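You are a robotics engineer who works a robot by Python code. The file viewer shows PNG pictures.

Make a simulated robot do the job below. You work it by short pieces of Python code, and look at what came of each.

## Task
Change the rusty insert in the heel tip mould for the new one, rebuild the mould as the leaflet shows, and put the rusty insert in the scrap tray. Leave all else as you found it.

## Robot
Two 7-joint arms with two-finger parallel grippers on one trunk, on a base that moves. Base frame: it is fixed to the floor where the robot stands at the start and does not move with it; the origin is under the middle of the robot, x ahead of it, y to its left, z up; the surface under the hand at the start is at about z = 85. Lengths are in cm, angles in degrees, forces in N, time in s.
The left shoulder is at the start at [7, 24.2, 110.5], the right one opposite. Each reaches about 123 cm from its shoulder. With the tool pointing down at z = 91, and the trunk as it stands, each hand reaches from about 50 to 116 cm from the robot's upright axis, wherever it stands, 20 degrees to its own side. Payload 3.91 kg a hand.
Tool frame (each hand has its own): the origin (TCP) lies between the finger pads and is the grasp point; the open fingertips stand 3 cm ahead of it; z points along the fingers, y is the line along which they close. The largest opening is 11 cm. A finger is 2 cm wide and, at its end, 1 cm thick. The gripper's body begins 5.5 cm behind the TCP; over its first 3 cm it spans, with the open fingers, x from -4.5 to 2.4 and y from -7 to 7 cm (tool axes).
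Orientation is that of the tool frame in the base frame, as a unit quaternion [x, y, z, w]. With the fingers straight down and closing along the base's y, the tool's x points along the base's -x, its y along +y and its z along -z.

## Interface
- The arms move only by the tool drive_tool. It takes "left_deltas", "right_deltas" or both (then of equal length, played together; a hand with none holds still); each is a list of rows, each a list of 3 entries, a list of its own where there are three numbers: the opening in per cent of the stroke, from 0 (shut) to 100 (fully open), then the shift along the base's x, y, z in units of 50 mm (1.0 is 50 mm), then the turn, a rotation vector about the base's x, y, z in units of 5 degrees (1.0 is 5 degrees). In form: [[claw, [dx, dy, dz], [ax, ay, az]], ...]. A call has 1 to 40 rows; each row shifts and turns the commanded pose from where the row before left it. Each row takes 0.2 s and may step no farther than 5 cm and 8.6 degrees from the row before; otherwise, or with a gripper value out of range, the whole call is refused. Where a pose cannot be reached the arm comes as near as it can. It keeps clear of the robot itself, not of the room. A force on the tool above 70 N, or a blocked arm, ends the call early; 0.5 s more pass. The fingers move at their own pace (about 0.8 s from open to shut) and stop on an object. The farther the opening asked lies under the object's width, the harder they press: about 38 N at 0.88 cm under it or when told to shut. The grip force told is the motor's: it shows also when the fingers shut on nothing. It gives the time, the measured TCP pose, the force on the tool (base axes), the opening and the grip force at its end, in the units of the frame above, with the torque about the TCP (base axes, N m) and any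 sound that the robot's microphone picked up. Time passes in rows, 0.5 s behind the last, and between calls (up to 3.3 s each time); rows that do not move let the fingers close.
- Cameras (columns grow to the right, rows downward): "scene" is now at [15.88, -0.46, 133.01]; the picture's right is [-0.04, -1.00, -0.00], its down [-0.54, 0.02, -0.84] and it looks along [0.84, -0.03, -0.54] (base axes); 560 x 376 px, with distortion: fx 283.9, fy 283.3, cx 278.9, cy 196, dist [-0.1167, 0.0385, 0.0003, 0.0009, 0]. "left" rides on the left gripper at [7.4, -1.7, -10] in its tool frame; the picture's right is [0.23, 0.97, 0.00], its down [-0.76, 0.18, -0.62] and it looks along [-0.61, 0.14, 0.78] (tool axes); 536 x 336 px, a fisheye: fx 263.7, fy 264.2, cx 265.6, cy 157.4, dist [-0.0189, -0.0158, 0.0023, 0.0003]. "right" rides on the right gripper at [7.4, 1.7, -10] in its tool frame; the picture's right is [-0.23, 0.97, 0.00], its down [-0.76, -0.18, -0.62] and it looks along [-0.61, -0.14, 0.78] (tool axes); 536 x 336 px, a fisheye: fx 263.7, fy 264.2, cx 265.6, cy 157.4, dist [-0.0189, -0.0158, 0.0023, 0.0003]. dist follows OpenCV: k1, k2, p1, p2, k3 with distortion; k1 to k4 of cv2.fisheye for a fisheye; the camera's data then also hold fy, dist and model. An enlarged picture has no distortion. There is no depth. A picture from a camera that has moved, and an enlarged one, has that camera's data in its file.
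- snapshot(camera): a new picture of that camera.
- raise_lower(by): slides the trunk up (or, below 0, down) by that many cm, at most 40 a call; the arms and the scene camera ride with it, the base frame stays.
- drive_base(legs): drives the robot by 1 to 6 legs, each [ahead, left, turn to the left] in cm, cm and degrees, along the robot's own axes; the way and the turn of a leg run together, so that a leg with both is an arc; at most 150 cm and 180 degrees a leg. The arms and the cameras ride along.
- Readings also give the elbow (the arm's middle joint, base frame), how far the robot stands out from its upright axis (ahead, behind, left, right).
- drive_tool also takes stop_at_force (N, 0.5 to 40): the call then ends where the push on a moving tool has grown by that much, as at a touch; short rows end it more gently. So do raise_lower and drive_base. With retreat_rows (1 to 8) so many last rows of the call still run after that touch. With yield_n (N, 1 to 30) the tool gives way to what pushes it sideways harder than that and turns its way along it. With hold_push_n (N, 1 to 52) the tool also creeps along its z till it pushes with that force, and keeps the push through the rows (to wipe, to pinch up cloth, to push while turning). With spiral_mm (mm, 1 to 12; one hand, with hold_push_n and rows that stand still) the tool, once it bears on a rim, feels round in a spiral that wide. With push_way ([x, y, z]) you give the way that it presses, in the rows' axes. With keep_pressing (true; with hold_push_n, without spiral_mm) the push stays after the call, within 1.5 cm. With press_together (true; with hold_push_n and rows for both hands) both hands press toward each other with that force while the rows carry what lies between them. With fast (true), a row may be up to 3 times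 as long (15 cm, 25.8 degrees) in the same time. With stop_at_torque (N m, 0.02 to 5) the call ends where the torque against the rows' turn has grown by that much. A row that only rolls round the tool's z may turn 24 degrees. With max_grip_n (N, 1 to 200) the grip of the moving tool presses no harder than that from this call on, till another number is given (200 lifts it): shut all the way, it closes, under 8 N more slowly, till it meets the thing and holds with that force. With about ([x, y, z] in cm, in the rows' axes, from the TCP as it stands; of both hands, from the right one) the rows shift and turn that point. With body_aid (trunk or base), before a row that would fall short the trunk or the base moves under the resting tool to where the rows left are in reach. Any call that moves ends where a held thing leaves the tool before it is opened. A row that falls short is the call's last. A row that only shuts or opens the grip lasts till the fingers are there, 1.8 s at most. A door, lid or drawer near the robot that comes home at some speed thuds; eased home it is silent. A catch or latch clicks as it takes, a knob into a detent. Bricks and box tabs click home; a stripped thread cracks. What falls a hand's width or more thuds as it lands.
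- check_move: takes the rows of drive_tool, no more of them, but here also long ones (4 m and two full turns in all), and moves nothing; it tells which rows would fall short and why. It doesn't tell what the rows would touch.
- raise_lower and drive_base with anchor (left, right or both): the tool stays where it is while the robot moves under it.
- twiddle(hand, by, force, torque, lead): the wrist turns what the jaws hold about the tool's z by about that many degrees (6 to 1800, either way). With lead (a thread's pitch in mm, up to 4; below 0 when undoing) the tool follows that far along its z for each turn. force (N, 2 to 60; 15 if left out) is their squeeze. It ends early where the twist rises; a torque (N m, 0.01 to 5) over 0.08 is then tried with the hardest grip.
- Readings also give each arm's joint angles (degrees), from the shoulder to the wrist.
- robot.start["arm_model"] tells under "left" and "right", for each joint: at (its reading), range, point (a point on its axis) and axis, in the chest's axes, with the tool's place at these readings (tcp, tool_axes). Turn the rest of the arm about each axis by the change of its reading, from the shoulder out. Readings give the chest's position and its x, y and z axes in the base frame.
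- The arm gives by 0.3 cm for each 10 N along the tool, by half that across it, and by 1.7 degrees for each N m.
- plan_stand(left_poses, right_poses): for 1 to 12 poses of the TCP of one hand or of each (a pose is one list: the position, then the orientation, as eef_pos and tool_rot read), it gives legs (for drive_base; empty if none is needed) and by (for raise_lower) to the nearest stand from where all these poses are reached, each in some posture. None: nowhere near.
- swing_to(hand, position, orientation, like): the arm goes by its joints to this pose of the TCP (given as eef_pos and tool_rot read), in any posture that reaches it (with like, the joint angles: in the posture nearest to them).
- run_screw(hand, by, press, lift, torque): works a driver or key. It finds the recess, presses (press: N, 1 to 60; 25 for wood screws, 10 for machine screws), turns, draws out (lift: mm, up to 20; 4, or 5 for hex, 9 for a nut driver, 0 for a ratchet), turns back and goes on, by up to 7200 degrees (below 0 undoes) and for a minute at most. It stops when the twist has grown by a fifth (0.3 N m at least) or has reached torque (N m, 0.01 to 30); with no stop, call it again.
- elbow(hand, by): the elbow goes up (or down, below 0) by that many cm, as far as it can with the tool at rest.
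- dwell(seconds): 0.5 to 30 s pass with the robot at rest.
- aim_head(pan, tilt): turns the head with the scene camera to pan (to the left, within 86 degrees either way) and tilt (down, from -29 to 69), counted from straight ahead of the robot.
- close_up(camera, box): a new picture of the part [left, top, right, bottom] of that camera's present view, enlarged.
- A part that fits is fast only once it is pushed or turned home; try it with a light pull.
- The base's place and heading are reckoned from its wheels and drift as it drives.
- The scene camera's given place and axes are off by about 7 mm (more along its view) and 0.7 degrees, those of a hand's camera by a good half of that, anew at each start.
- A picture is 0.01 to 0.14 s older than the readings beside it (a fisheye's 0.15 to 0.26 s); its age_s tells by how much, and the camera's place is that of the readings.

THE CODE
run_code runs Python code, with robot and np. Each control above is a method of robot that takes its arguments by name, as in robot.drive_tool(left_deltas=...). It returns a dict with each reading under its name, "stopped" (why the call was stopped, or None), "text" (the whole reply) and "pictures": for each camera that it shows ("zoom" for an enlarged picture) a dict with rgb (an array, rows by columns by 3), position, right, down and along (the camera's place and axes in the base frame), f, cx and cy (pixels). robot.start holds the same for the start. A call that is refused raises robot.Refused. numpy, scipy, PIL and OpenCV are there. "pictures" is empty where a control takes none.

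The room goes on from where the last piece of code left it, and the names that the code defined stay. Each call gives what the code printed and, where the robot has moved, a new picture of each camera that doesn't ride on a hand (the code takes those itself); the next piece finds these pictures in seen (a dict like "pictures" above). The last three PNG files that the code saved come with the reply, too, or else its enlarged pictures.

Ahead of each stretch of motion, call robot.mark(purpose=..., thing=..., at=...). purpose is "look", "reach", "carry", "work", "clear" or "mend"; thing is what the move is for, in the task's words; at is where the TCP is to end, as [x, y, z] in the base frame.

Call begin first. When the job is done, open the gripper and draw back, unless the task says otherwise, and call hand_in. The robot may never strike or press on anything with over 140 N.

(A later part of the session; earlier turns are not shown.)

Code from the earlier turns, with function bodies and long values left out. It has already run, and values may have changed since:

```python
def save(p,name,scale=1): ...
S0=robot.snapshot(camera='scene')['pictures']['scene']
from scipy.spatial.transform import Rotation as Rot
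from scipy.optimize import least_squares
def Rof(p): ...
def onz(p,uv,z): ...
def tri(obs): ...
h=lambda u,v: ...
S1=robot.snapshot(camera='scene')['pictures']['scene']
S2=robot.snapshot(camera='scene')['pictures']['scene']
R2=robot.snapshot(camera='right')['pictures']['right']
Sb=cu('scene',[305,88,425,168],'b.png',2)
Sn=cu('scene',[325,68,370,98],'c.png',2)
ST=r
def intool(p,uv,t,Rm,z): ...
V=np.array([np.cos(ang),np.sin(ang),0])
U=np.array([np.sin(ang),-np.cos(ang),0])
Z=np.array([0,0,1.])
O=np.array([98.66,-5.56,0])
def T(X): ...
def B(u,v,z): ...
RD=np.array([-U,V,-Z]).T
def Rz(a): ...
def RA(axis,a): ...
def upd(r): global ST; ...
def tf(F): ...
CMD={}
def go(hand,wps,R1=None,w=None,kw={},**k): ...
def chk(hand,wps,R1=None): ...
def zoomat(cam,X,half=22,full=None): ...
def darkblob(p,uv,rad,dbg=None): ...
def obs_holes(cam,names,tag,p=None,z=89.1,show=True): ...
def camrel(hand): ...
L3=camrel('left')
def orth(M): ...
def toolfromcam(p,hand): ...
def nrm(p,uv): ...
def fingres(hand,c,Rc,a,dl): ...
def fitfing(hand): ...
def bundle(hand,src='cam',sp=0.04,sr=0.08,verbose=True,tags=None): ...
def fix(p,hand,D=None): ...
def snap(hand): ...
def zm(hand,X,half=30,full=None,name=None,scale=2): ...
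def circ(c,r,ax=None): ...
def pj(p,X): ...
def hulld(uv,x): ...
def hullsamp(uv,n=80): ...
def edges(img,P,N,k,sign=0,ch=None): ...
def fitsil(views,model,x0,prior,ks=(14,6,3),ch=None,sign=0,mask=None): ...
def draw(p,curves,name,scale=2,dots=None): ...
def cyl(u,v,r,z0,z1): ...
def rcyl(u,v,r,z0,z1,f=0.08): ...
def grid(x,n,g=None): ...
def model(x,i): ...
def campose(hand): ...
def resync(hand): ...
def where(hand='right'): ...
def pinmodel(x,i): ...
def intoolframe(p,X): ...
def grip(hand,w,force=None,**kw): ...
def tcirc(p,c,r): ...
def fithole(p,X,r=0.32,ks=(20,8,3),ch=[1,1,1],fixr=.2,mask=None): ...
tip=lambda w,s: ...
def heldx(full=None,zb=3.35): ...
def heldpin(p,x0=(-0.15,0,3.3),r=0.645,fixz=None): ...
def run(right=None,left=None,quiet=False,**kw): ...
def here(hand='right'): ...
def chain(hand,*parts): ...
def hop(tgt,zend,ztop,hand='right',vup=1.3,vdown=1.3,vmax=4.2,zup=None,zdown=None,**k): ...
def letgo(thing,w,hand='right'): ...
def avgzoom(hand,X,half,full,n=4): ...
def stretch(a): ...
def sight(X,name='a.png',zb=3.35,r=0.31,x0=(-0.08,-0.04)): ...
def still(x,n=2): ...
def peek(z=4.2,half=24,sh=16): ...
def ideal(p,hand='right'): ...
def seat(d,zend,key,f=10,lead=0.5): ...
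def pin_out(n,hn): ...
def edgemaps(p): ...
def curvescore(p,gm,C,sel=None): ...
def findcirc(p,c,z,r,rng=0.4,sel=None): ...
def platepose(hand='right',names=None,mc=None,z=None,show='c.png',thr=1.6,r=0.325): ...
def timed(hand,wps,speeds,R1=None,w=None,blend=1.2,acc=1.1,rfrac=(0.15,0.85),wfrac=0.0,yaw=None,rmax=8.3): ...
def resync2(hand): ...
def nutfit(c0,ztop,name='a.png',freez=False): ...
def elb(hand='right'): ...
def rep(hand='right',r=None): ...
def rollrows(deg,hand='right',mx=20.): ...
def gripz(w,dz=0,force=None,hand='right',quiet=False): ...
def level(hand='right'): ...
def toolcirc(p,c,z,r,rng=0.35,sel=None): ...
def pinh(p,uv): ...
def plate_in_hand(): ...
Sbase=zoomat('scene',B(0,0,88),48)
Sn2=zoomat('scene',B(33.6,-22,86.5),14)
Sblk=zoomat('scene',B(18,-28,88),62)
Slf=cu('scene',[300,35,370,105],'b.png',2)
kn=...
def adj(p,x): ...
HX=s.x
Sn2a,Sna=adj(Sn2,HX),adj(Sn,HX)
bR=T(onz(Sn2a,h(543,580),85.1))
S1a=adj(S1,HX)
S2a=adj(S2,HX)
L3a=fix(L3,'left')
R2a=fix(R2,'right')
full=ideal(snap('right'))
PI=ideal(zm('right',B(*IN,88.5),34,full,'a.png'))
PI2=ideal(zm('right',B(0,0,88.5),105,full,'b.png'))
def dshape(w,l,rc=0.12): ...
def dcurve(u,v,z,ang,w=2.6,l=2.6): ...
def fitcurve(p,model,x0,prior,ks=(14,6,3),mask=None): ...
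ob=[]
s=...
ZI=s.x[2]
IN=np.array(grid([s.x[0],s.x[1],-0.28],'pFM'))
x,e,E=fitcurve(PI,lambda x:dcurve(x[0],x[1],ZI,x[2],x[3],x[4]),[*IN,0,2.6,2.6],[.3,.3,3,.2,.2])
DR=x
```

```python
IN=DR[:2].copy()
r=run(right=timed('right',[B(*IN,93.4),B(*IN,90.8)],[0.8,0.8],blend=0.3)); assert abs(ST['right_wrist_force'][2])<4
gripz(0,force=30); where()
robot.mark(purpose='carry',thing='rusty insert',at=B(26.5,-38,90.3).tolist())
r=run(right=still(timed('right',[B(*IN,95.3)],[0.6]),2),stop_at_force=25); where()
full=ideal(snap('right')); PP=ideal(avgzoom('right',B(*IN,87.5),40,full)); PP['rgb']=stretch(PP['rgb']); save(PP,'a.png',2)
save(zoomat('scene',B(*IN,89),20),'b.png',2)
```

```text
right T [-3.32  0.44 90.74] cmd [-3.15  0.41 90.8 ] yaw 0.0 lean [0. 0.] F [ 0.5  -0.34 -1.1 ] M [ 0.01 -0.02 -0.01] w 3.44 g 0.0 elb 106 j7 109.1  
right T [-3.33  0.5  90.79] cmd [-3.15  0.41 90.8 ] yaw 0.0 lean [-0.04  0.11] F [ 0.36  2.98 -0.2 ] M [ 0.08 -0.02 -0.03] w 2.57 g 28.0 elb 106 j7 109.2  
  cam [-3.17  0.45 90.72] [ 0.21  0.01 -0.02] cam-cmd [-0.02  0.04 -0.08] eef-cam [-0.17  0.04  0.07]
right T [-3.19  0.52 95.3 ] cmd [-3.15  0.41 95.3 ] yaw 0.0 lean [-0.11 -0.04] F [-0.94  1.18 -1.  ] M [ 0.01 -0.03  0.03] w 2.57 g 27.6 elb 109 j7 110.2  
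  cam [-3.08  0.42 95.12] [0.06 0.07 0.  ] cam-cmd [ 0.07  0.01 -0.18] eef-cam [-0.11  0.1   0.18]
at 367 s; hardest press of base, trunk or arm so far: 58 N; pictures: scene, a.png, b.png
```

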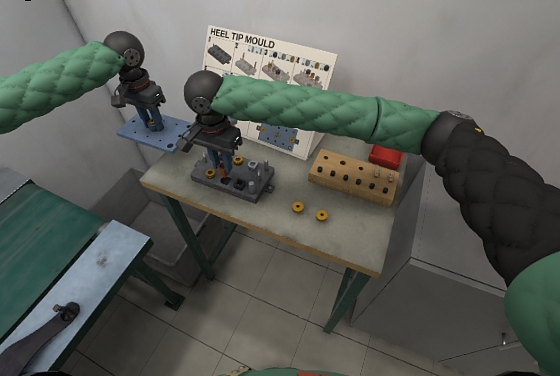

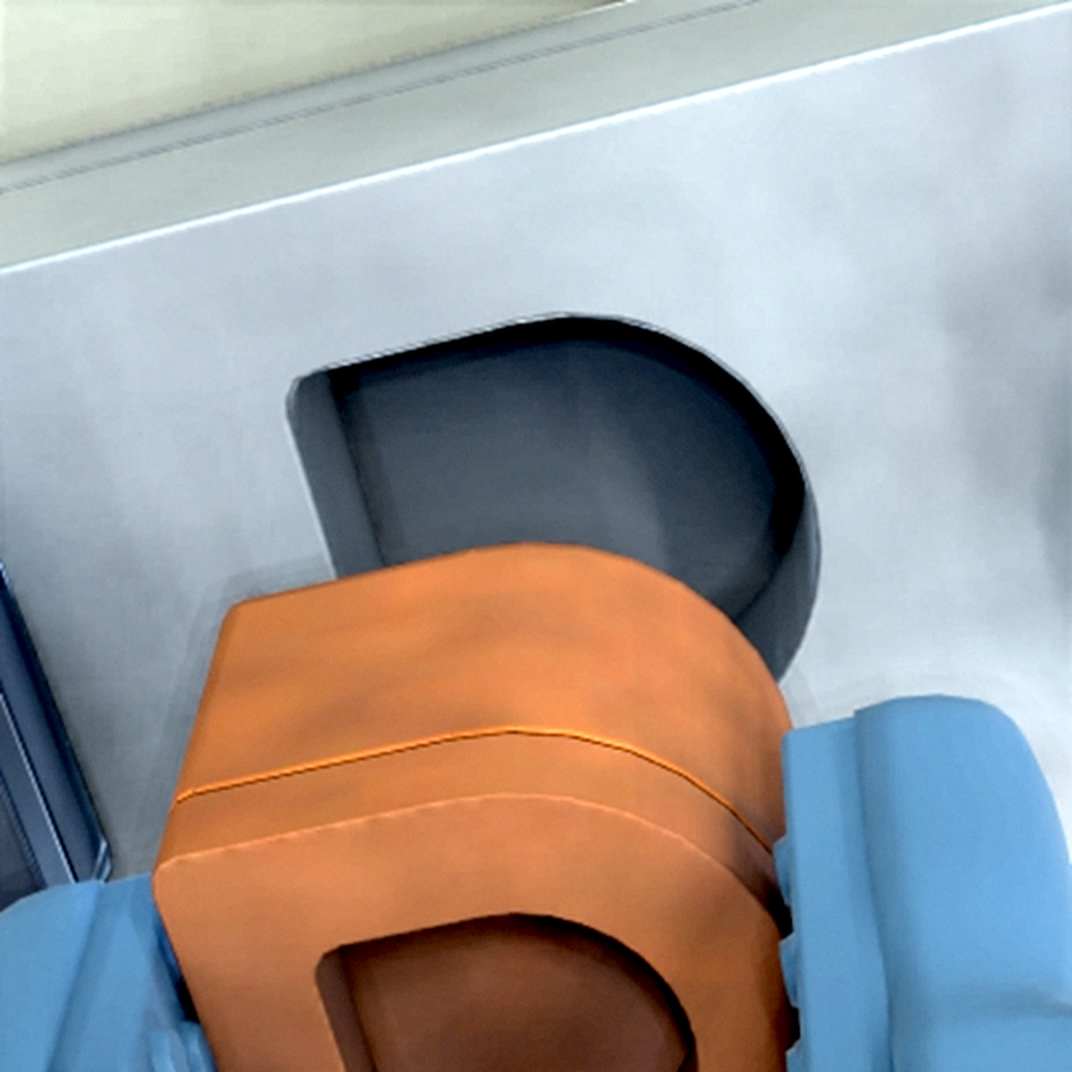

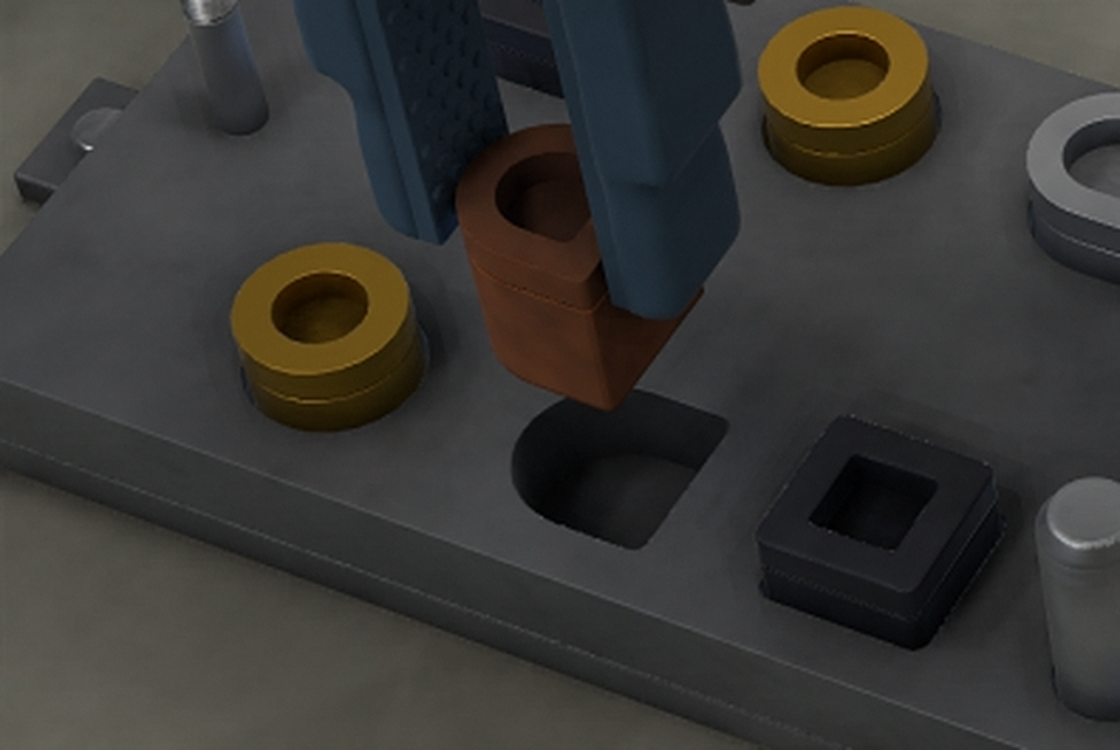

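```python
x,e,E=fitcurve(PP,lambda x:dcurve(x[0],x[1],ZI-1.2,x[2],x[3],x[3]),[*IN,-.3,2.75],[.3,.3,3,.2],mask=lambda uv,n:(uv[:,1]<265)|((uv[:,0]>380)&(uv[:,1]<325))); print('pocket',x,e)
TRAY=np.array([26.4,-38.0])
run(right=timed('right',[B(*IN,97),B(-2.5,-4,98.3),B(4,-26,98.3),B(22,-37,97.5),B(*TRAY,96),B(*TRAY,91.4)],[1.5,3,4.3,4.3,3,1.3],blend=2.5))
r=run(right=timed('right',[B(*TRAY,89.4)],[0.35]),stop_at_force=3); where()
full=ideal(snap('right')); save(full,'a.png',2)
save(zoomat('scene',B(28,-32,88),45),'b.png',2)
```

```text
pocket [-3.23  0.55 -0.67  2.75] 0.2875560947661754
right T [ 26.15 -37.99  91.37] cmd [ 26.4 -38.   91.4] yaw 0.0 lean [-0.15  0.06] F [-0.01  0.57 -1.5 ] M [0.03 0.01 0.02] w 2.57 g 27.5 elb 113 j7 71.0  
right T [ 26.29 -37.97  90.44] cmd [ 26.4  -38.    90.37] yaw 0.0 lean [-0.11 -0.04] F [ 0.69  1.   -0.8 ] M [ 0.01 -0.02  0.01] w 2.57 g 27.3 elb 113 j7 70.8 stopped in row 5 (right hand): the force on the tool changed by as much as was asked; the  
  cam [ 26.54 -38.03  90.3 ] [ 0.1  -0.02  0.04] cam-cmd [ 0.14 -0.03 -0.07] eef-cam [-0.25  0.06  0.14]
at 373 s; hardest press of base, trunk or arm so far: 58 N; pictures: scene, a.png, b.png
```

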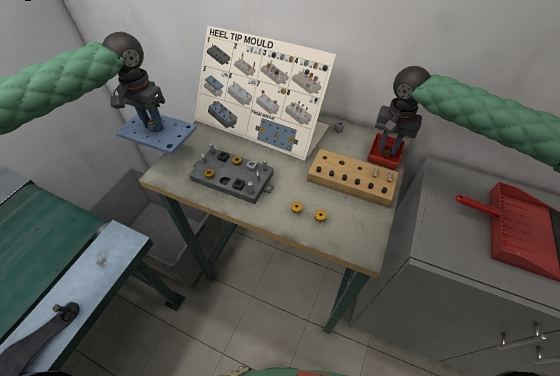

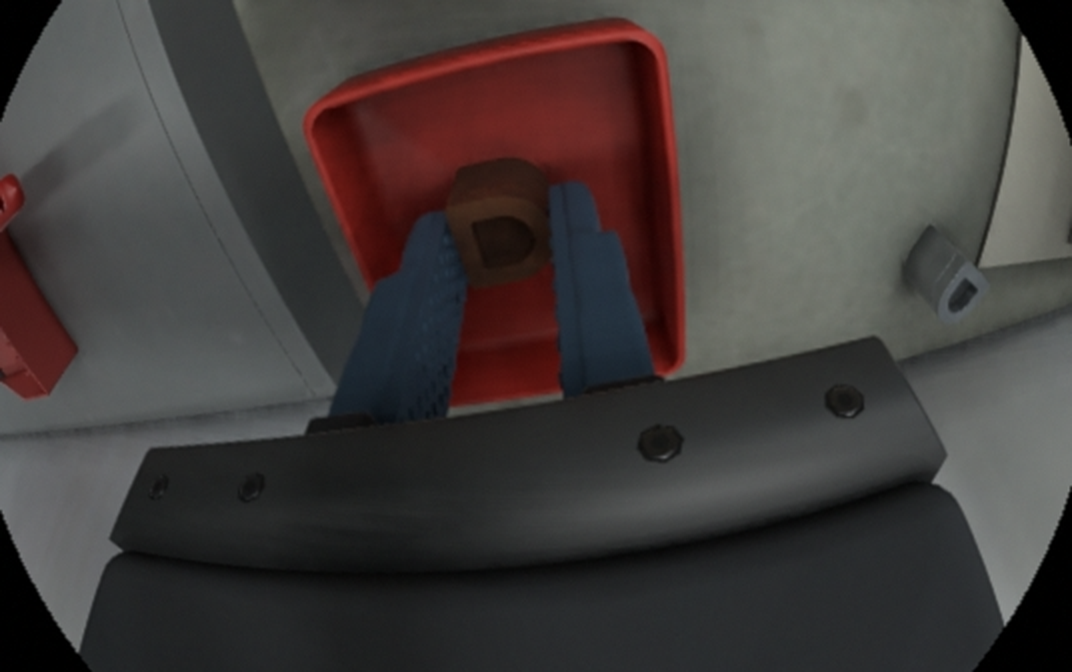

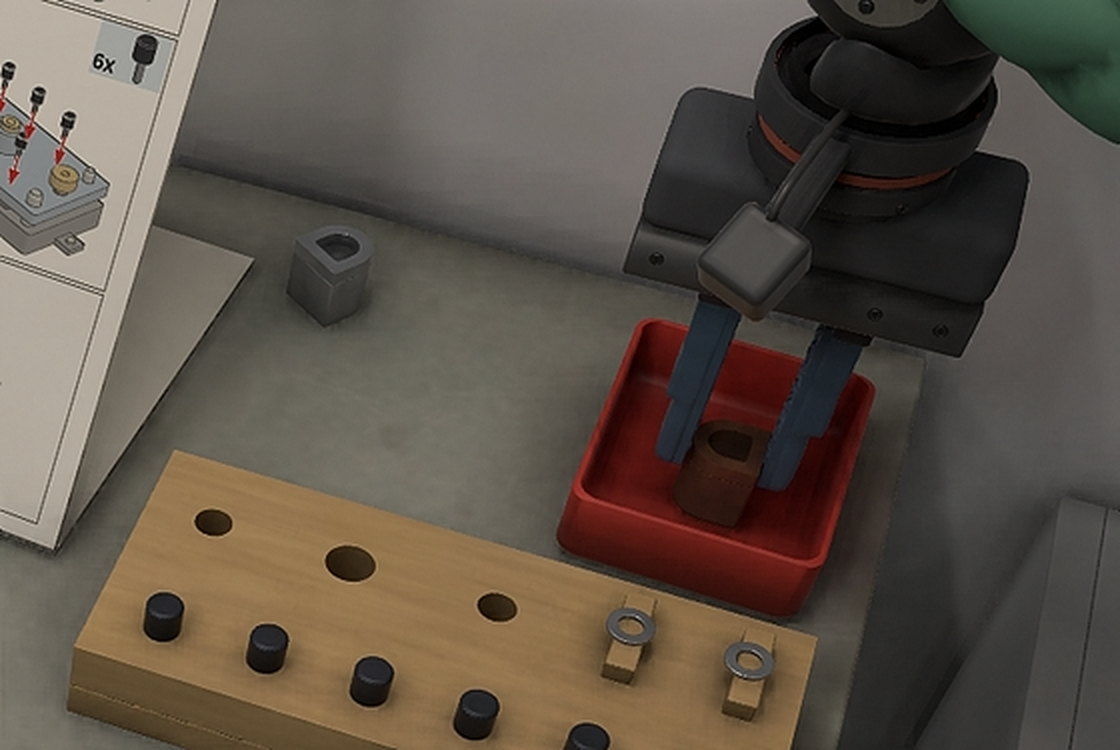

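```python
letgo('rusty insert',3.7)
full=ideal(snap('right')); NI=ideal(zm('right',B(32.06,-21.83,87.2),26,full))
x,e,E=fitcurve(NI,lambda x:dcurve(x[0],x[1],87.9,x[2],2.59,2.59),[32.06,-21.83,-126],[.5,.5,5],ks=(25,12,6,3)); print(x,e); NEW=x
draw(NI,[dcurve(x[0],x[1],87.9,x[2]),dcurve(x[0],x[1],85.1,x[2])],'a.png',2,E)
print('table back',T(onz(full,h(950,345),85.1)),T(onz(full,h(780,362),85.1)))
print('foot',T(onz(full,h(978,267),85.35)))
save(zm('right',B(38,-24,86),60,full),'b.png',2)
```

```text
right T [ 26.39 -37.99  90.27] cmd [ 26.4  -38.    90.37] yaw 0.1 lean [-0.11 -0.05] F [ 0.22 -0.21 -0.6 ] M [0.01 0.04 0.03] w 3.66 g 0.1 elb 113 j7 70.8  
[  32.24  -21.74 -125.9 ] 0.49687840693531715
table back [ 38.19 -18.16  85.1 ] [ 36.23 -28.75  85.1 ]
foot [ 33.12 -18.15  85.35]
at 374 s; hardest press of base, trunk or arm so far: 58 N; pictures: scene, a.png, b.png
```

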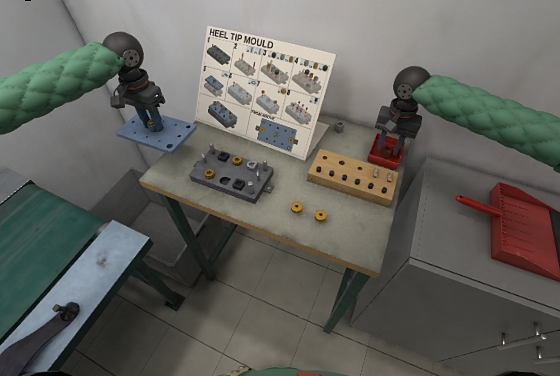

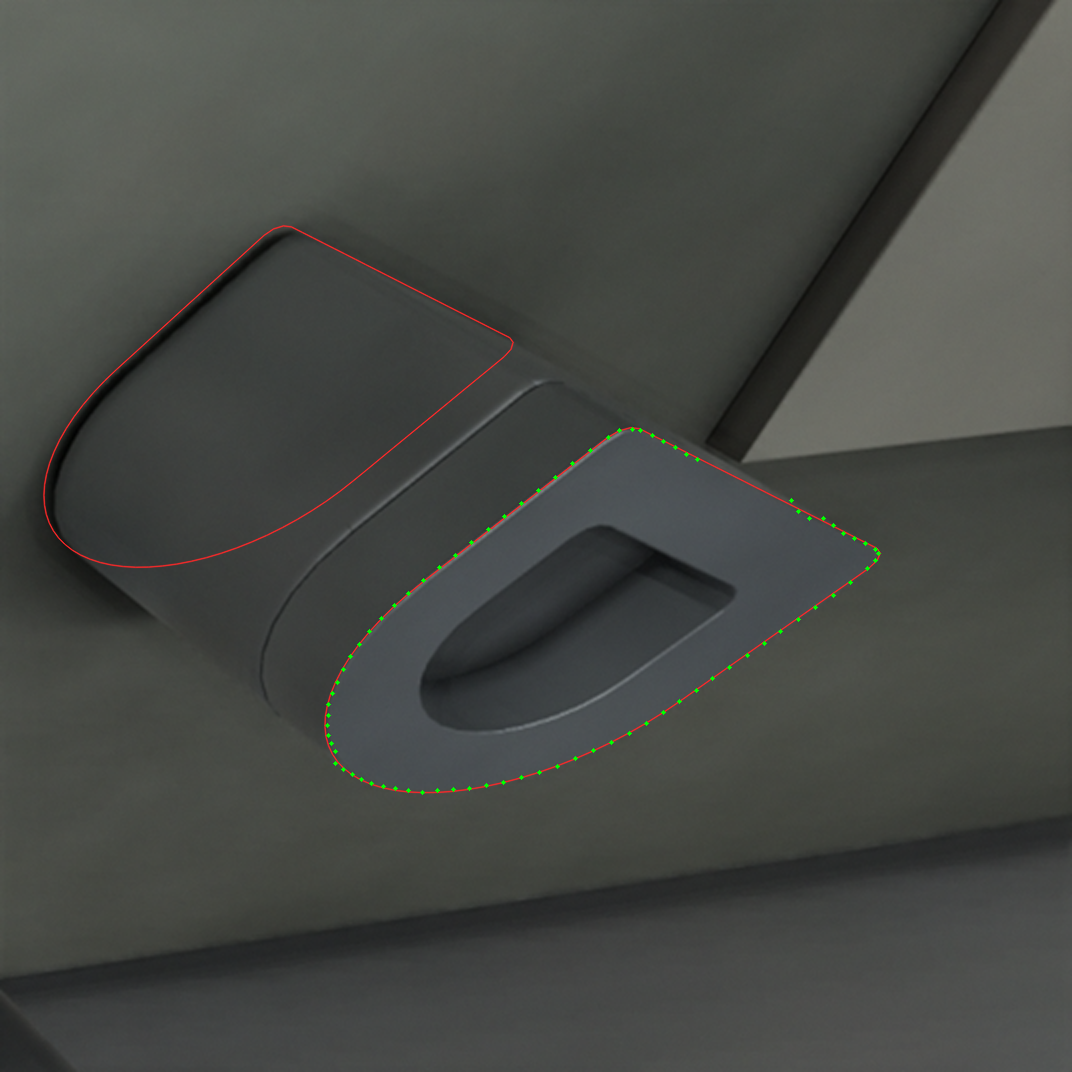

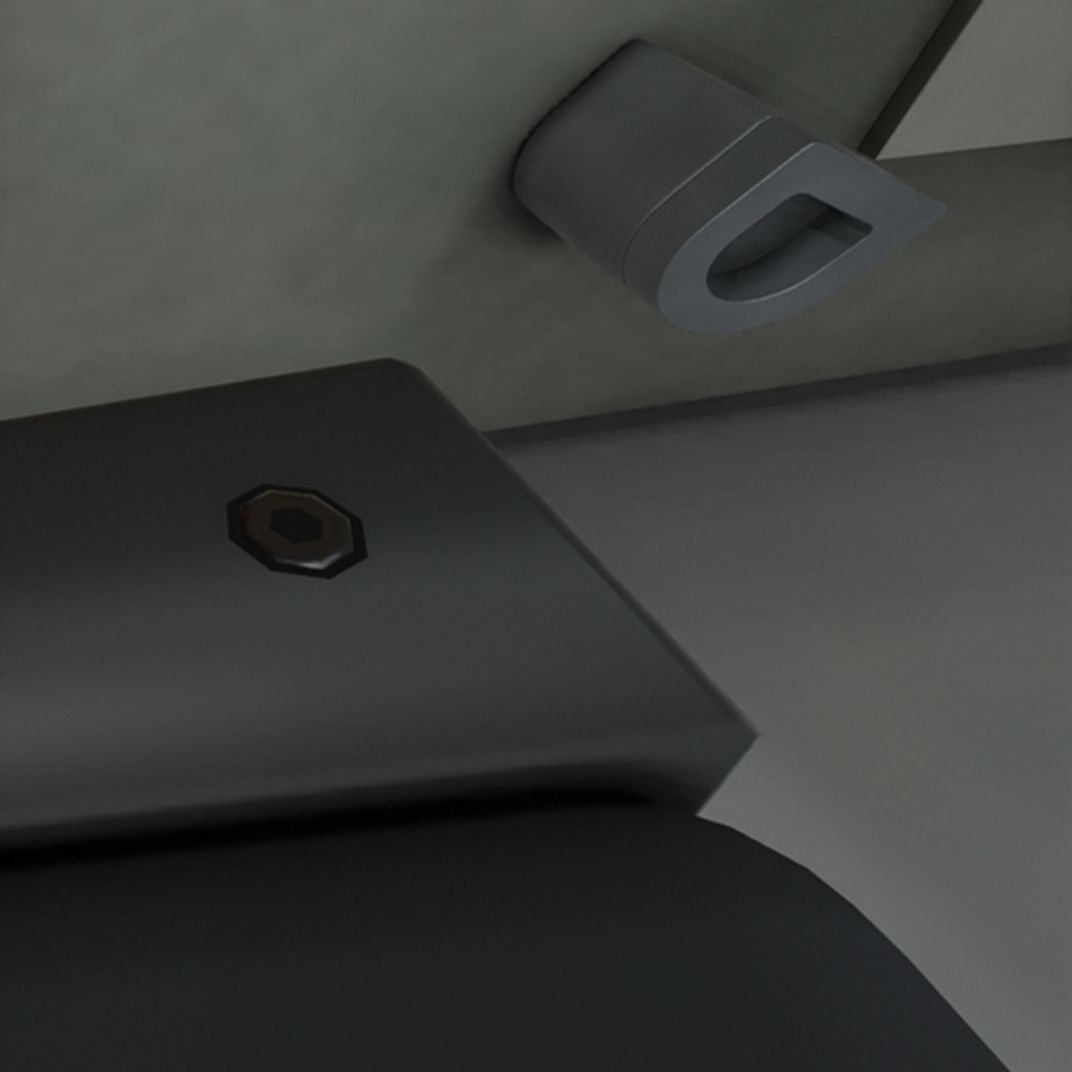

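```python
def boxpts(x0,x1,y0,y1,z0,z1,n=7):
    g=np.array(np.meshgrid(np.linspace(x0,x1,n),np.linspace(y0,y1,2*n),np.linspace(z0,z1,n))).reshape(3,-1).T; return g
def sph(c,r):
    a=np.random.default_rng(0).normal(size=(500,3)); return np.array(c)+r*a/np.linalg.norm(a,axis=1)[:,None]
HAND=np.vstack([boxpts(-4.5,2.4,-7,7,-8.5,-5.5),boxpts(-4.6,3.2,-7.2,7.2,-12.5,-8.5),sph((0,0,-14),5.0),sph((0,0,-19),6.2),boxpts(5.5,10,-0.5,4,-14,-8.5),boxpts(-1,1,-3.4,3.4,-5.5,3)])
LF0=np.array([14.3,-16.4,85.1]);LF1=np.array([28.5,-18.0,111.8]); LFd=np.array([0.107,0.994,0])
def clear(t,Rm,verbose=False):
    P=T(t+HAND@Rm.T); wall=38.5-P[:,0].max()
    e=LF1-LF0; L=np.linalg.norm(e); e/=L; a=np.clip((P-LF0)@e,0,L); b=np.clip((P-LF0)@LFd,0,42)
    leaf=np.linalg.norm(P-(LF0+a[:,None]*e+b[:,None]*LFd),axis=1).min()
    return round(wall,1),round(leaf,1),round(P[:-686,2].min(),1)
def tilted(yaw,th): Rm=Rz(yaw)@RD; return RA(Rm[:,1],-th)@Rm
def graspD(c,ztop,yaw,th,lat=-0.35,depth=0.6):
    Rm=tilted(yaw,th); xh=(Rz(yaw)@RD)[:,0]; tip=B(*c,ztop-depth)+lat*xh; return tip-3*Rm[:,2],Rm
for th in (25,30,35,40,45):
    t,Rm=graspD(NEW[:2],87.9,54.1,th); t2,Rm2=graspD(IN,88.7,179.7,th)
    print(th,T(t),tf(Rm[:,2]),clear(t,Rm),clear(t+[0,0,3],Rm),'mould',clear(t2,Rm2),clear(t2+[0,0,6],Rm2))
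```

```text
25 [ 31.7  -22.48  90.02] [ 0.25  0.34 -0.91] (np.float64(0.1), np.float64(2.0), np.float64(93.5)) (np.float64(0.1), np.float64(1.2), np.float64(96.5)) mould (np.float64(25.7), np.float64(9.0), np.float64(94.3)) (np.float64(25.7), np.float64(11.8), np.float64(100.3))
30 [ 31.56 -22.67  89.9 ] [ 0.29  0.41 -0.87] (np.float64(0.6), np.float64(2.7), np.float64(92.3)) (np.float64(0.6), np.float64(1.9), np.float64(95.3)) mould (np.float64(24.8), np.float64(7.8), np.float64(93.1)) (np.float64(24.8), np.float64(10.6), np.float64(99.1))
35 [ 31.43 -22.85  89.76] [ 0.34  0.46 -0.82] (np.float64(1.1), np.float64(3.3), np.float64(91.0)) (np.float64(1.1), np.float64(2.4), np.float64(94.0)) mould (np.float64(23.2), np.float64(6.4), np.float64(91.8)) (np.float64(23.2), np.float64(9.2), np.float64(97.8))
40 [ 31.31 -23.02  89.6 ] [ 0.38  0.52 -0.77] (np.float64(1.6), np.float64(3.8), np.float64(89.7)) (np.float64(1.6), np.float64(3.1), np.float64(92.7)) mould (np.float64(21.7), np.float64(5.1), np.float64(90.5)) (np.float64(21.7), np.float64(7.9), np.float64(96.5))
45 [ 31.2  -23.17  89.42] [ 0.41  0.57 -0.71] (np.float64(2.0), np.float64(4.4), np.float64(88.4)) (np.float64(2.0), np.float64(3.5), np.float64(91.4)) mould (np.float64(20.3), np.float64(3.8), np.float64(89.2)) (np.float64(20.3), np.float64(6.7), np.float64(95.2))
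at 374 s; hardest press of base, trunk or arm so far: 58 N; pictures: none, as the robot has not moved
```

```python
TH_=37
tg_,Rg=graspD(NEW[:2],87.9,180+NEW[2],TH_); pre=tg_-3.2*Rg[:,2]
def simulate(x,hand='right',start=None):
    t,Rm=start or CMD[hand]; out=[]
    for c,d,a in x[0]:
        t=t+np.array(d)*5; Rm=Rot.from_rotvec(np.array(a)*5,degrees=True).as_matrix()@Rm; out.append((t,Rm))
    return out
xa=still(timed('right',[B(26.4,-38,94.0),B(26.6,-33,96.0),pre-1.5*Rg[:,2]+[0,0,.6],pre],[1.3,2.2,2.2,1.0],R1=Rg,rfrac=(0.14,0.8),blend=1.5),3)
for t,Rm in simulate(xa): print(T(t),[float(q) for q in clear(t,Rm)])
print(robot.check_move(right_deltas=xa[0])['text'])
keep=CMD['right']
tm,Rmm=graspD(IN,88.71,179.7,TH_)
CMD['right']=(tg_,Rg)
xb=timed('right',[tg_+[0,0,1.5],B(26,-27.5,95.5),B(9,-27,98.5),B(-2,-12,99),tm+[0,0,8],tm+[0,0,4.2]],[0.8,2,3.5,3.5,3.5,1.2],yaw=179.7-(180+NEW[2]),rfrac=(0.25,0.9),blend=2)
for t,Rm in simulate(xb): print(T(t),[float(q) for q in clear(t,Rm)])
CMD['right']=keep
rows=[[33,((tg_-keep[0])/5).tolist(),(Rot.from_matrix(Rg@keep[1].T).as_rotvec(degrees=True)/5).tolist()]]+xb[0]+[[0,[0,0,-0.84],[0,0,0]]]
print(len(rows),robot.check_move(right_deltas=rows)['text'])
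```

```text
[ 26.4  -38.    90.89] [5.9, 13.3, 96.4]
[ 26.4 -38.   92.1] [5.9, 13.2, 97.6]
[ 26.4  -37.88  93.25] [5.9, 13.0, 98.7]
[ 26.43 -37.27  94.16] [6.6, 12.6, 99.4]
[ 26.47 -36.14  94.74] [7.0, 11.4, 99.6]
[ 26.52 -34.89  95.24] [6.7, 10.3, 99.7]
[ 26.62 -33.64  95.67] [6.4, 9.2, 99.8]
[ 26.88 -32.41  95.77] [5.9, 8.3, 99.6]
[ 27.33 -31.18  95.55] [5.3, 7.4, 99.1]
[ 27.82 -29.96  95.24] [4.8, 6.8, 97.8]
[ 28.31 -28.74  94.93] [4.3, 6.3, 96.5]
[ 28.88 -27.32  94.58] [3.8, 5.5, 95.4]
[ 29.53 -25.76  94.04] [3.1, 4.2, 94.8]
[ 29.85 -25.09  93.45] [2.8, 3.7, 94.2]
[ 30.12 -24.66  92.71] [2.5, 3.7, 93.5]
[ 30.25 -24.48  92.25] [2.4, 3.7, 93.0]
[ 30.25 -24.48  92.25] [2.4, 3.7, 93.0]
[ 30.25 -24.48  92.25] [2.4, 3.7, 93.0]
[ 30.25 -24.48  92.25] [2.4, 3.7, 93.0]
every row is in reach
[ 31.38 -22.92  90.2 ] [1.3, 3.4, 91.0]
[ 31.23 -23.05  90.87] [1.4, 3.2, 91.6]
[ 30.71 -23.49  91.55] [2.0, 3.2, 92.3]
[ 29.6  -24.43  92.62] [3.1, 3.3, 93.4]
[ 28.33 -25.51  93.63] [4.3, 3.8, 94.4]
[ 27.06 -26.58  94.64] [5.6, 5.1, 95.4]
[ 25.55 -27.27  95.43] [7.1, 6.4, 96.2]
[ 23.05 -27.41  96.02] [9.6, 6.7, 96.8]
[ 19.71 -27.31  96.61] [12.9, 6.3, 97.4]
[ 16.62 -27.22  97.15] [15.7, 7.6, 97.9]
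[ 14.36 -27.16  97.55] [17.6, 8.8, 98.3]
[ 12.18 -27.09  97.94] [19.5, 9.2, 98.7]
[ 10.05 -26.92  98.3 ] [21.5, 9.8, 99.1]
[  8.33 -25.96  98.52] [22.8, 10.1, 99.3]
[  6.98 -24.25  98.59] [22.9, 10.3, 99.4]
[  5.67 -22.46  98.65] [23.0, 10.6, 99.4]
[  4.36 -20.68  98.71] [23.2, 10.5, 99.5]
[  3.05 -18.89  98.77] [23.2, 10.3, 99.5]
[  1.74 -17.1   98.83] [23.2, 10.6, 99.6]
[  0.43 -15.32  98.89] [23.4, 11.7, 99.7]
[ -0.87 -13.53  98.95] [23.8, 11.0, 99.7]
[ -1.76 -11.61  98.96] [23.9, 10.0, 99.7]
[-1.94 -9.48 98.9 ] [23.4, 9.6, 99.7]
[-1.88 -7.26 98.81] [23.0, 9.5, 99.6]
[-1.82 -4.72 98.71] [22.7, 9.5, 99.5]
[-1.75 -1.8  98.59] [22.6, 9.5, 99.4]
[-1.71 -0.27 98.14] [22.6, 9.4, 98.9]
[-1.7   0.24 97.43] [22.6, 9.1, 98.2]
[-1.69  0.4  96.42] [22.6, 8.6, 97.2]
[-1.69  0.4  95.25] [22.6, 8.1, 96.0]
[-1.69  0.4  94.71] [22.6, 7.8, 95.5]
33 every row is in reach
at 374 s; hardest press of base, trunk or arm so far: 58 N; pictures: scene
```

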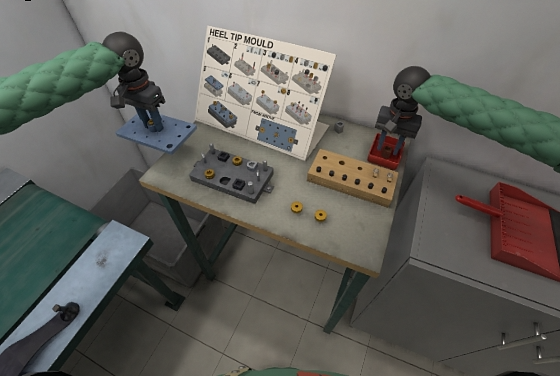

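```python
robot.mark(purpose='reach',thing='new insert',at=tg_.tolist())
r=run(right=xa); elb()
t,Rm=campose('right'); print('pose err',tf(t-CMD['right'][0]),tf(Rot.from_matrix(Rm@Rg.T).as_rotvec(degrees=True)))
full=ideal(snap('right')); NI=ideal(zm('right',B(*NEW[:2],87.0),42,full))
x,e,E=fitcurve(NI,lambda x:dcurve(x[0],x[1],x[3],x[2],2.59,2.59),[*NEW,87.9],[.5,.5,5,.3],ks=(20,10,5,3)); print(x,e); NEW2=x
draw(NI,[dcurve(x[0],x[1],x[3],x[2]),dcurve(x[0],x[1],x[3]-2.8,x[2])],'a.png',2,E)
save(zoomat('scene',B(28,-25,97),70),'b.png',2)
```

```text
right T [ 30.32 -24.47  92.24] cmd [ 30.25 -24.48  92.25] yaw 54.3 lean [20.1  28.07] F [ 0.2  0.5 -0.3] M [ 0.   -0.03  0.03] w 3.66 g 0.1 elb 111 j7 26.3  
   elbow [  6.73 -81.46 110.74] [63.3, 50.6, -74.9, 104.0, 56.6, -53.6, 26.3]
pose err [-0.05 -0.04 -0.11] [ 0.15 -0.01  0.25]
[  32.01  -21.75 -128.63   87.97] 0.45945796528417204
at 378 s; hardest press of base, trunk or arm so far: 58 N; pictures: scene, a.png, b.png
```

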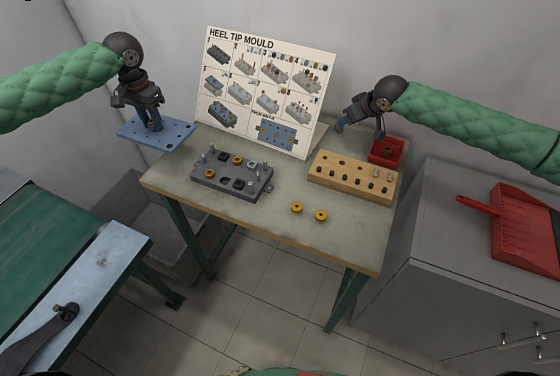

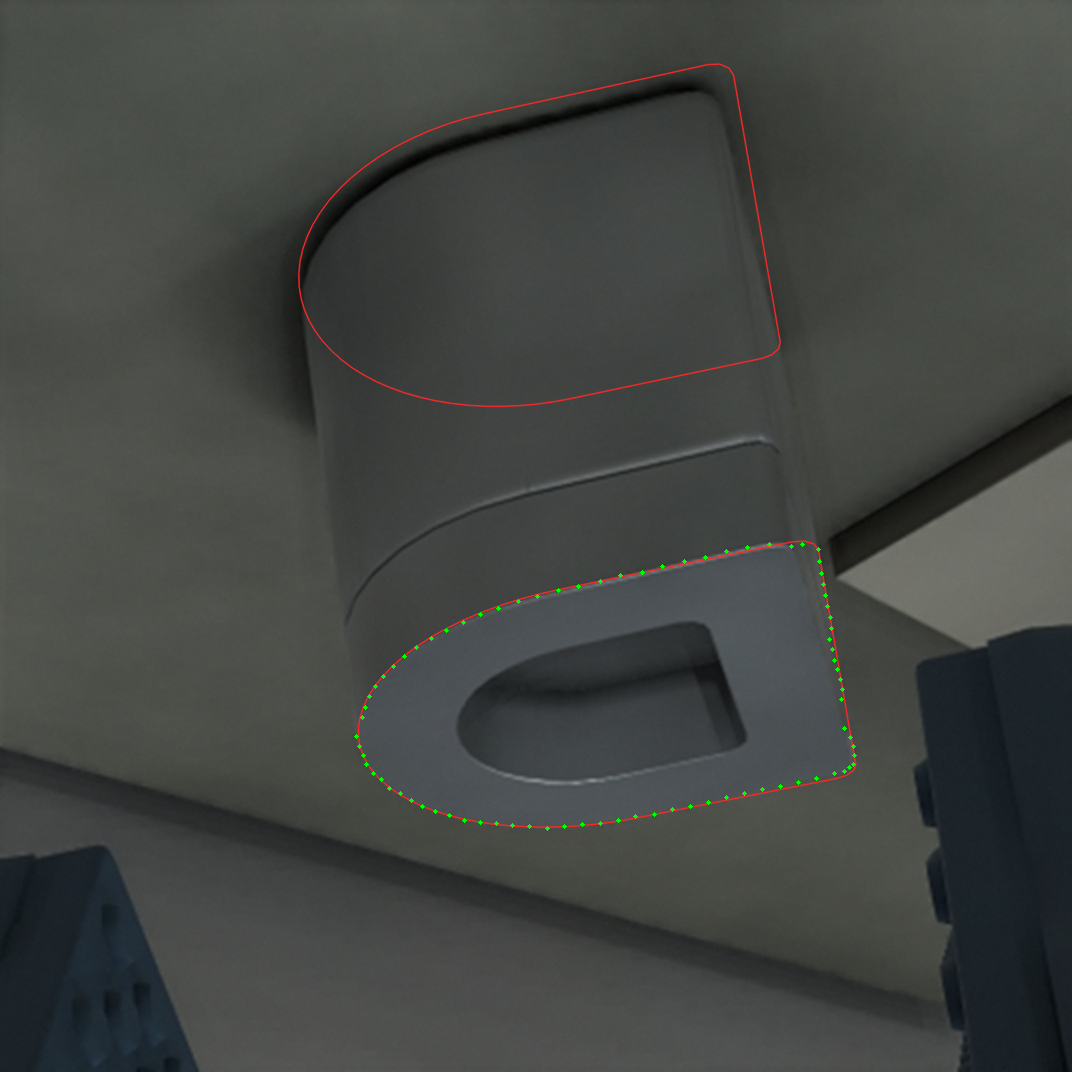

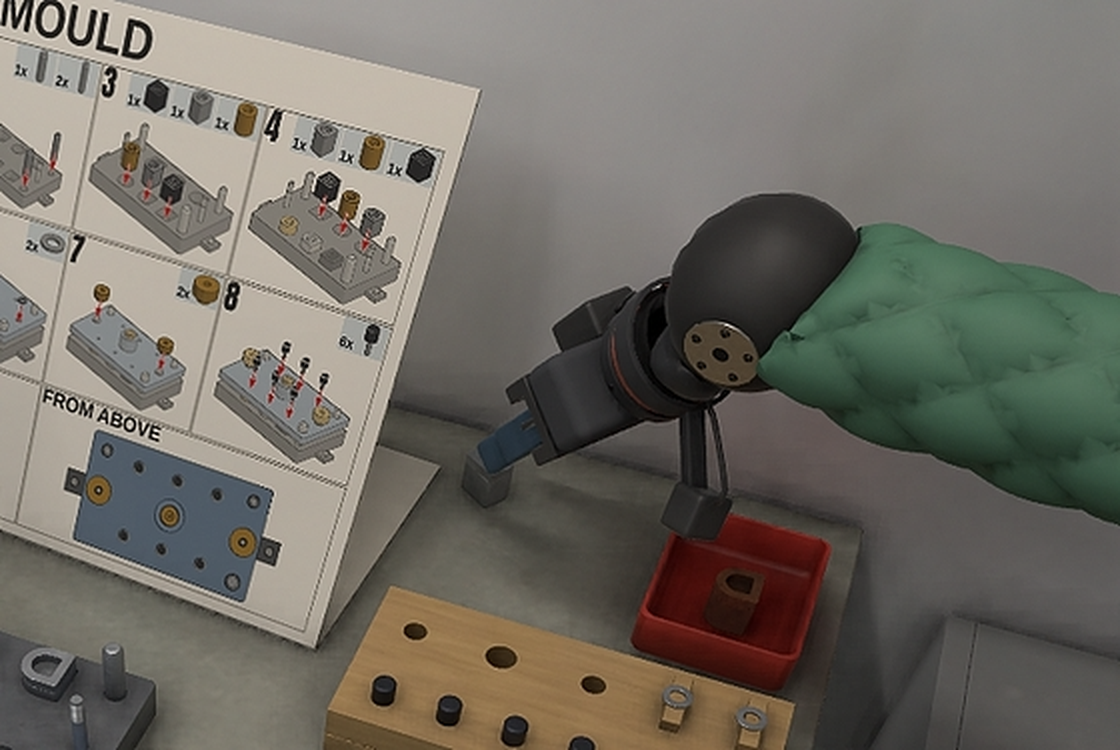

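```python
x,e,E=fitcurve(NI,lambda x:dcurve(x[0],x[1],x[3],x[2],2.59,2.59),[32.05,-21.8,-126,87.97],[.5,.5,5,.1],ks=(8,5,3),mask=lambda uv,n:n[:,0]<0.7); print(x,e); NEW2=x
yawg=180+(x[2]-125.9)/2
tg_,Rg=graspD(x[:2],x[3],yawg,TH_); print(T(tg_),yawg,clear(tg_,Rg))
r=run(right=timed('right',[tg_-2.0*Rg[:,2],tg_],[0.6,0.5],R1=Rg,rfrac=(0,0.5),blend=0.4),stop_at_force=6); assert not r['stopped']
gripz(0,force=35)
upd(robot.dwell(seconds=0.5))
full=ideal(snap('right')); NI=ideal(avgzoom('right',B(*x[:2],87.0),52,full)); NI['rgb']=stretch(NI['rgb']); save(NI,'a.png',2)
save(zoomat('scene',B(32,-22,88),16),'b.png',2)
```

```text
[  32.09  -21.69 -125.9    87.92] 0.18568629962863942
[ 31.23 -22.87  89.72] 54.10125009472202 (np.float64(1.4), np.float64(3.4), np.float64(90.5))
right T [ 31.1  -22.8   89.72] cmd [ 31.23 -22.87  89.72] yaw 54.2 lean [20.01 28.14] F [-0.14 -0.   -1.1 ] M [-0.    0.01  0.02] w 3.66 g 0.2 elb 109 j7 25.8  
right T [ 31.11 -22.89  89.68] cmd [ 31.23 -22.87  89.72] yaw 54.2 lean [20.01 28.14] F [-1.76 -0.25  0.5 ] M [-0.    0.04  0.  ] w 2.58 g 37.9 elb 109 j7 25.8
at 381 s; hardest press of base, trunk or arm so far: 58 N; pictures: scene, a.png, b.png
```

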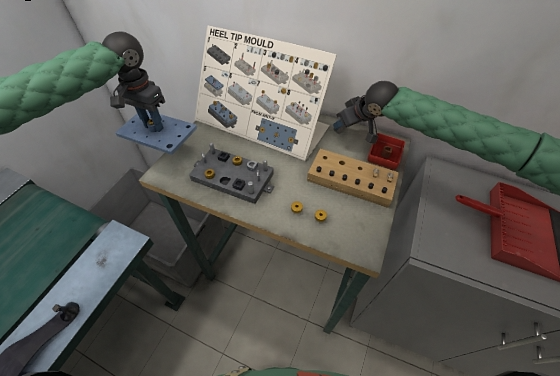

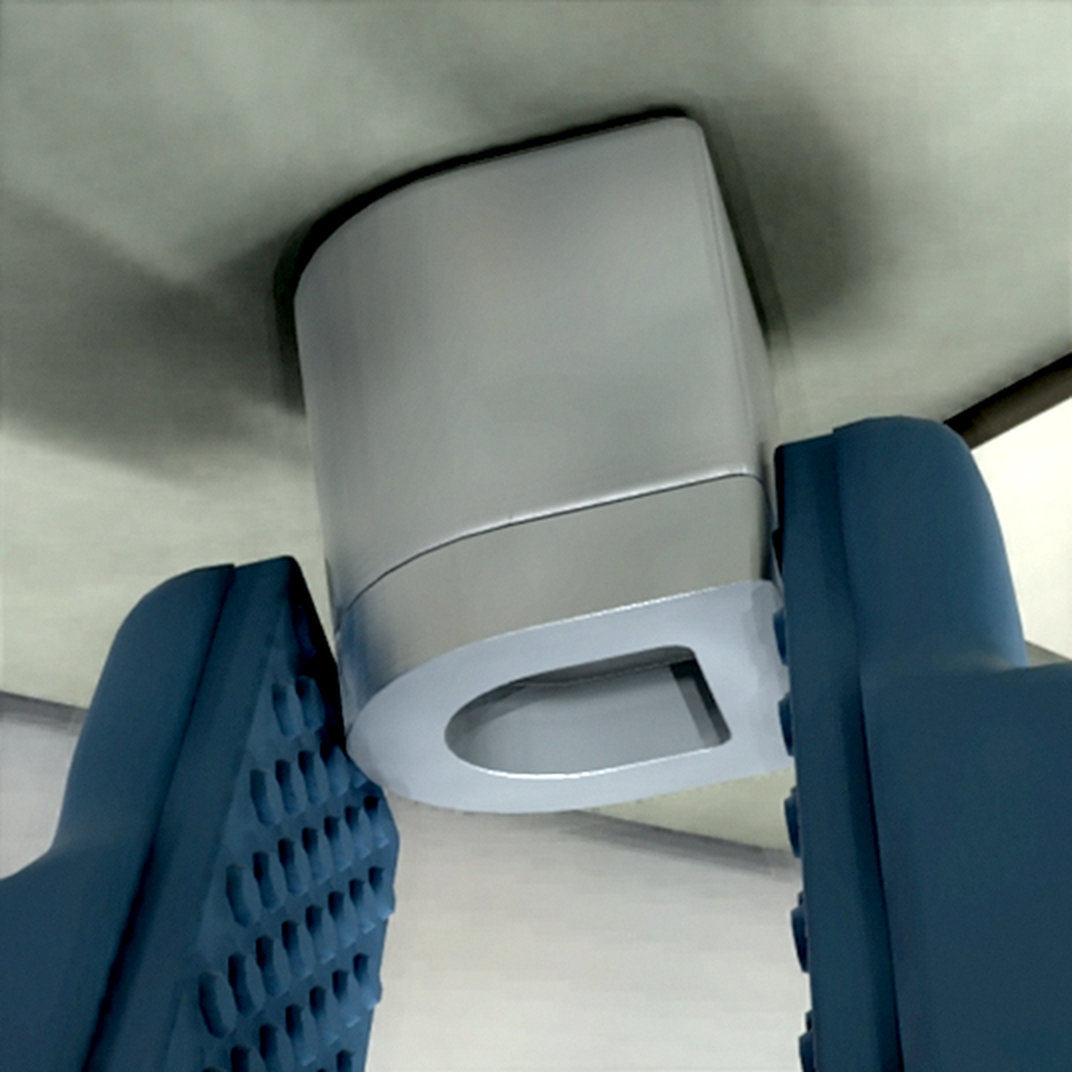

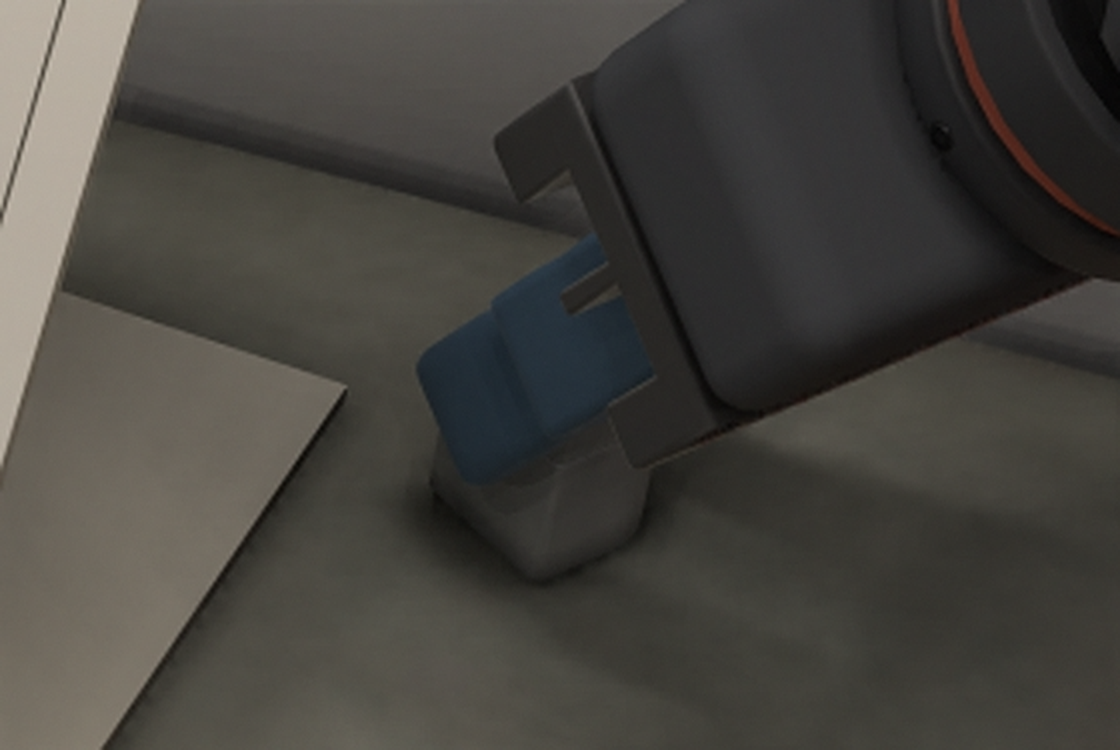

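```python
mk=lambda uv,n:(n[:,0]<0.6)&(uv[:,0]>180)&(uv[:,0]<380)
x,e,E=fitcurve(NI,lambda x:dcurve(x[0],x[1],x[3],x[2],2.59,2.59),NEW2,[.5,.5,5,.1],ks=(14,6,3),mask=mk); print(x,e)
draw(NI,[dcurve(x[0],x[1],x[3],x[2]),dcurve(x[0],x[1],x[3]-2.6,x[2]),dcurve(x[0],x[1],x[3]-2.8,x[2],2.3,2.3)],'a.png',2,E)
t,Rm=NI['tool']; INH=Rm.T@(B(x[0],x[1],x[3])-t); RINH=Rm.T@Rz(x[2])@np.array([U,V,Z]).T; print(INH,RINH)
NIref=NI; NEWG=x.copy()
turn=-0.35-x[2]; print('turn',turn)
off=CMD['right'][0]-B(x[0],x[1],x[3]); POCK=np.array([-3.18,0.47])
tm=B(*POCK,88.71)+Rz(turn)@off; print(T(tm))
robot.mark(purpose='carry',thing='new insert',at=tm.tolist())
p0=CMD['right'][0]
xb=still(timed('right',[p0+[0,0,1.5],B(26,-27.5,95.5),B(9,-27,98.5),B(-2,-12,99),tm+[0,0,7.5],tm+[0,0,3.0]],[0.8,2,3.5,3.5,3.5,1.0],yaw=turn,rfrac=(0.25,0.88),blend=2),4); print(len(xb[0]))
r=run(right=xb); elb()
full=ideal(snap('right')); NH=ideal(avgzoom('right',B(*POCK,88.7),56,full)); NH['rgb']=stretch(NH['rgb']); save(NH,'b.png',2)
SH=zoomat('scene',B(*POCK,89),16); save(SH,'c.png',2)
```

```text
[  32.01  -21.68 -126.3    87.9 ] 0.20104958111181614
[-0.04  0.06  2.3 ] [[ 0.8   0.01 -0.6 ]
 [ 0.01 -1.    0.  ]
 [-0.6  -0.01 -0.8 ]]
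turn 125.94992262126394
[-1.77  0.54 90.52]
36
right T [-1.85  0.63 93.51] cmd [-1.77  0.54 93.52] yaw 179.7 lean [-34.61  -0.45] F [-0.08  0.63 -0.4 ] M [ 0.01 -0.05  0.  ] w 2.58 g 37.9 elb 109 j7 -84.4  
   elbow [ 10.3  -50.25 109.4 ] [70.7, 17.0, -83.0, 90.6, 108.0, -87.5, -84.4]
at 389 s; hardest press of base, trunk or arm so far: 58 N; pictures: scene, a.png, b.png, c.png
```

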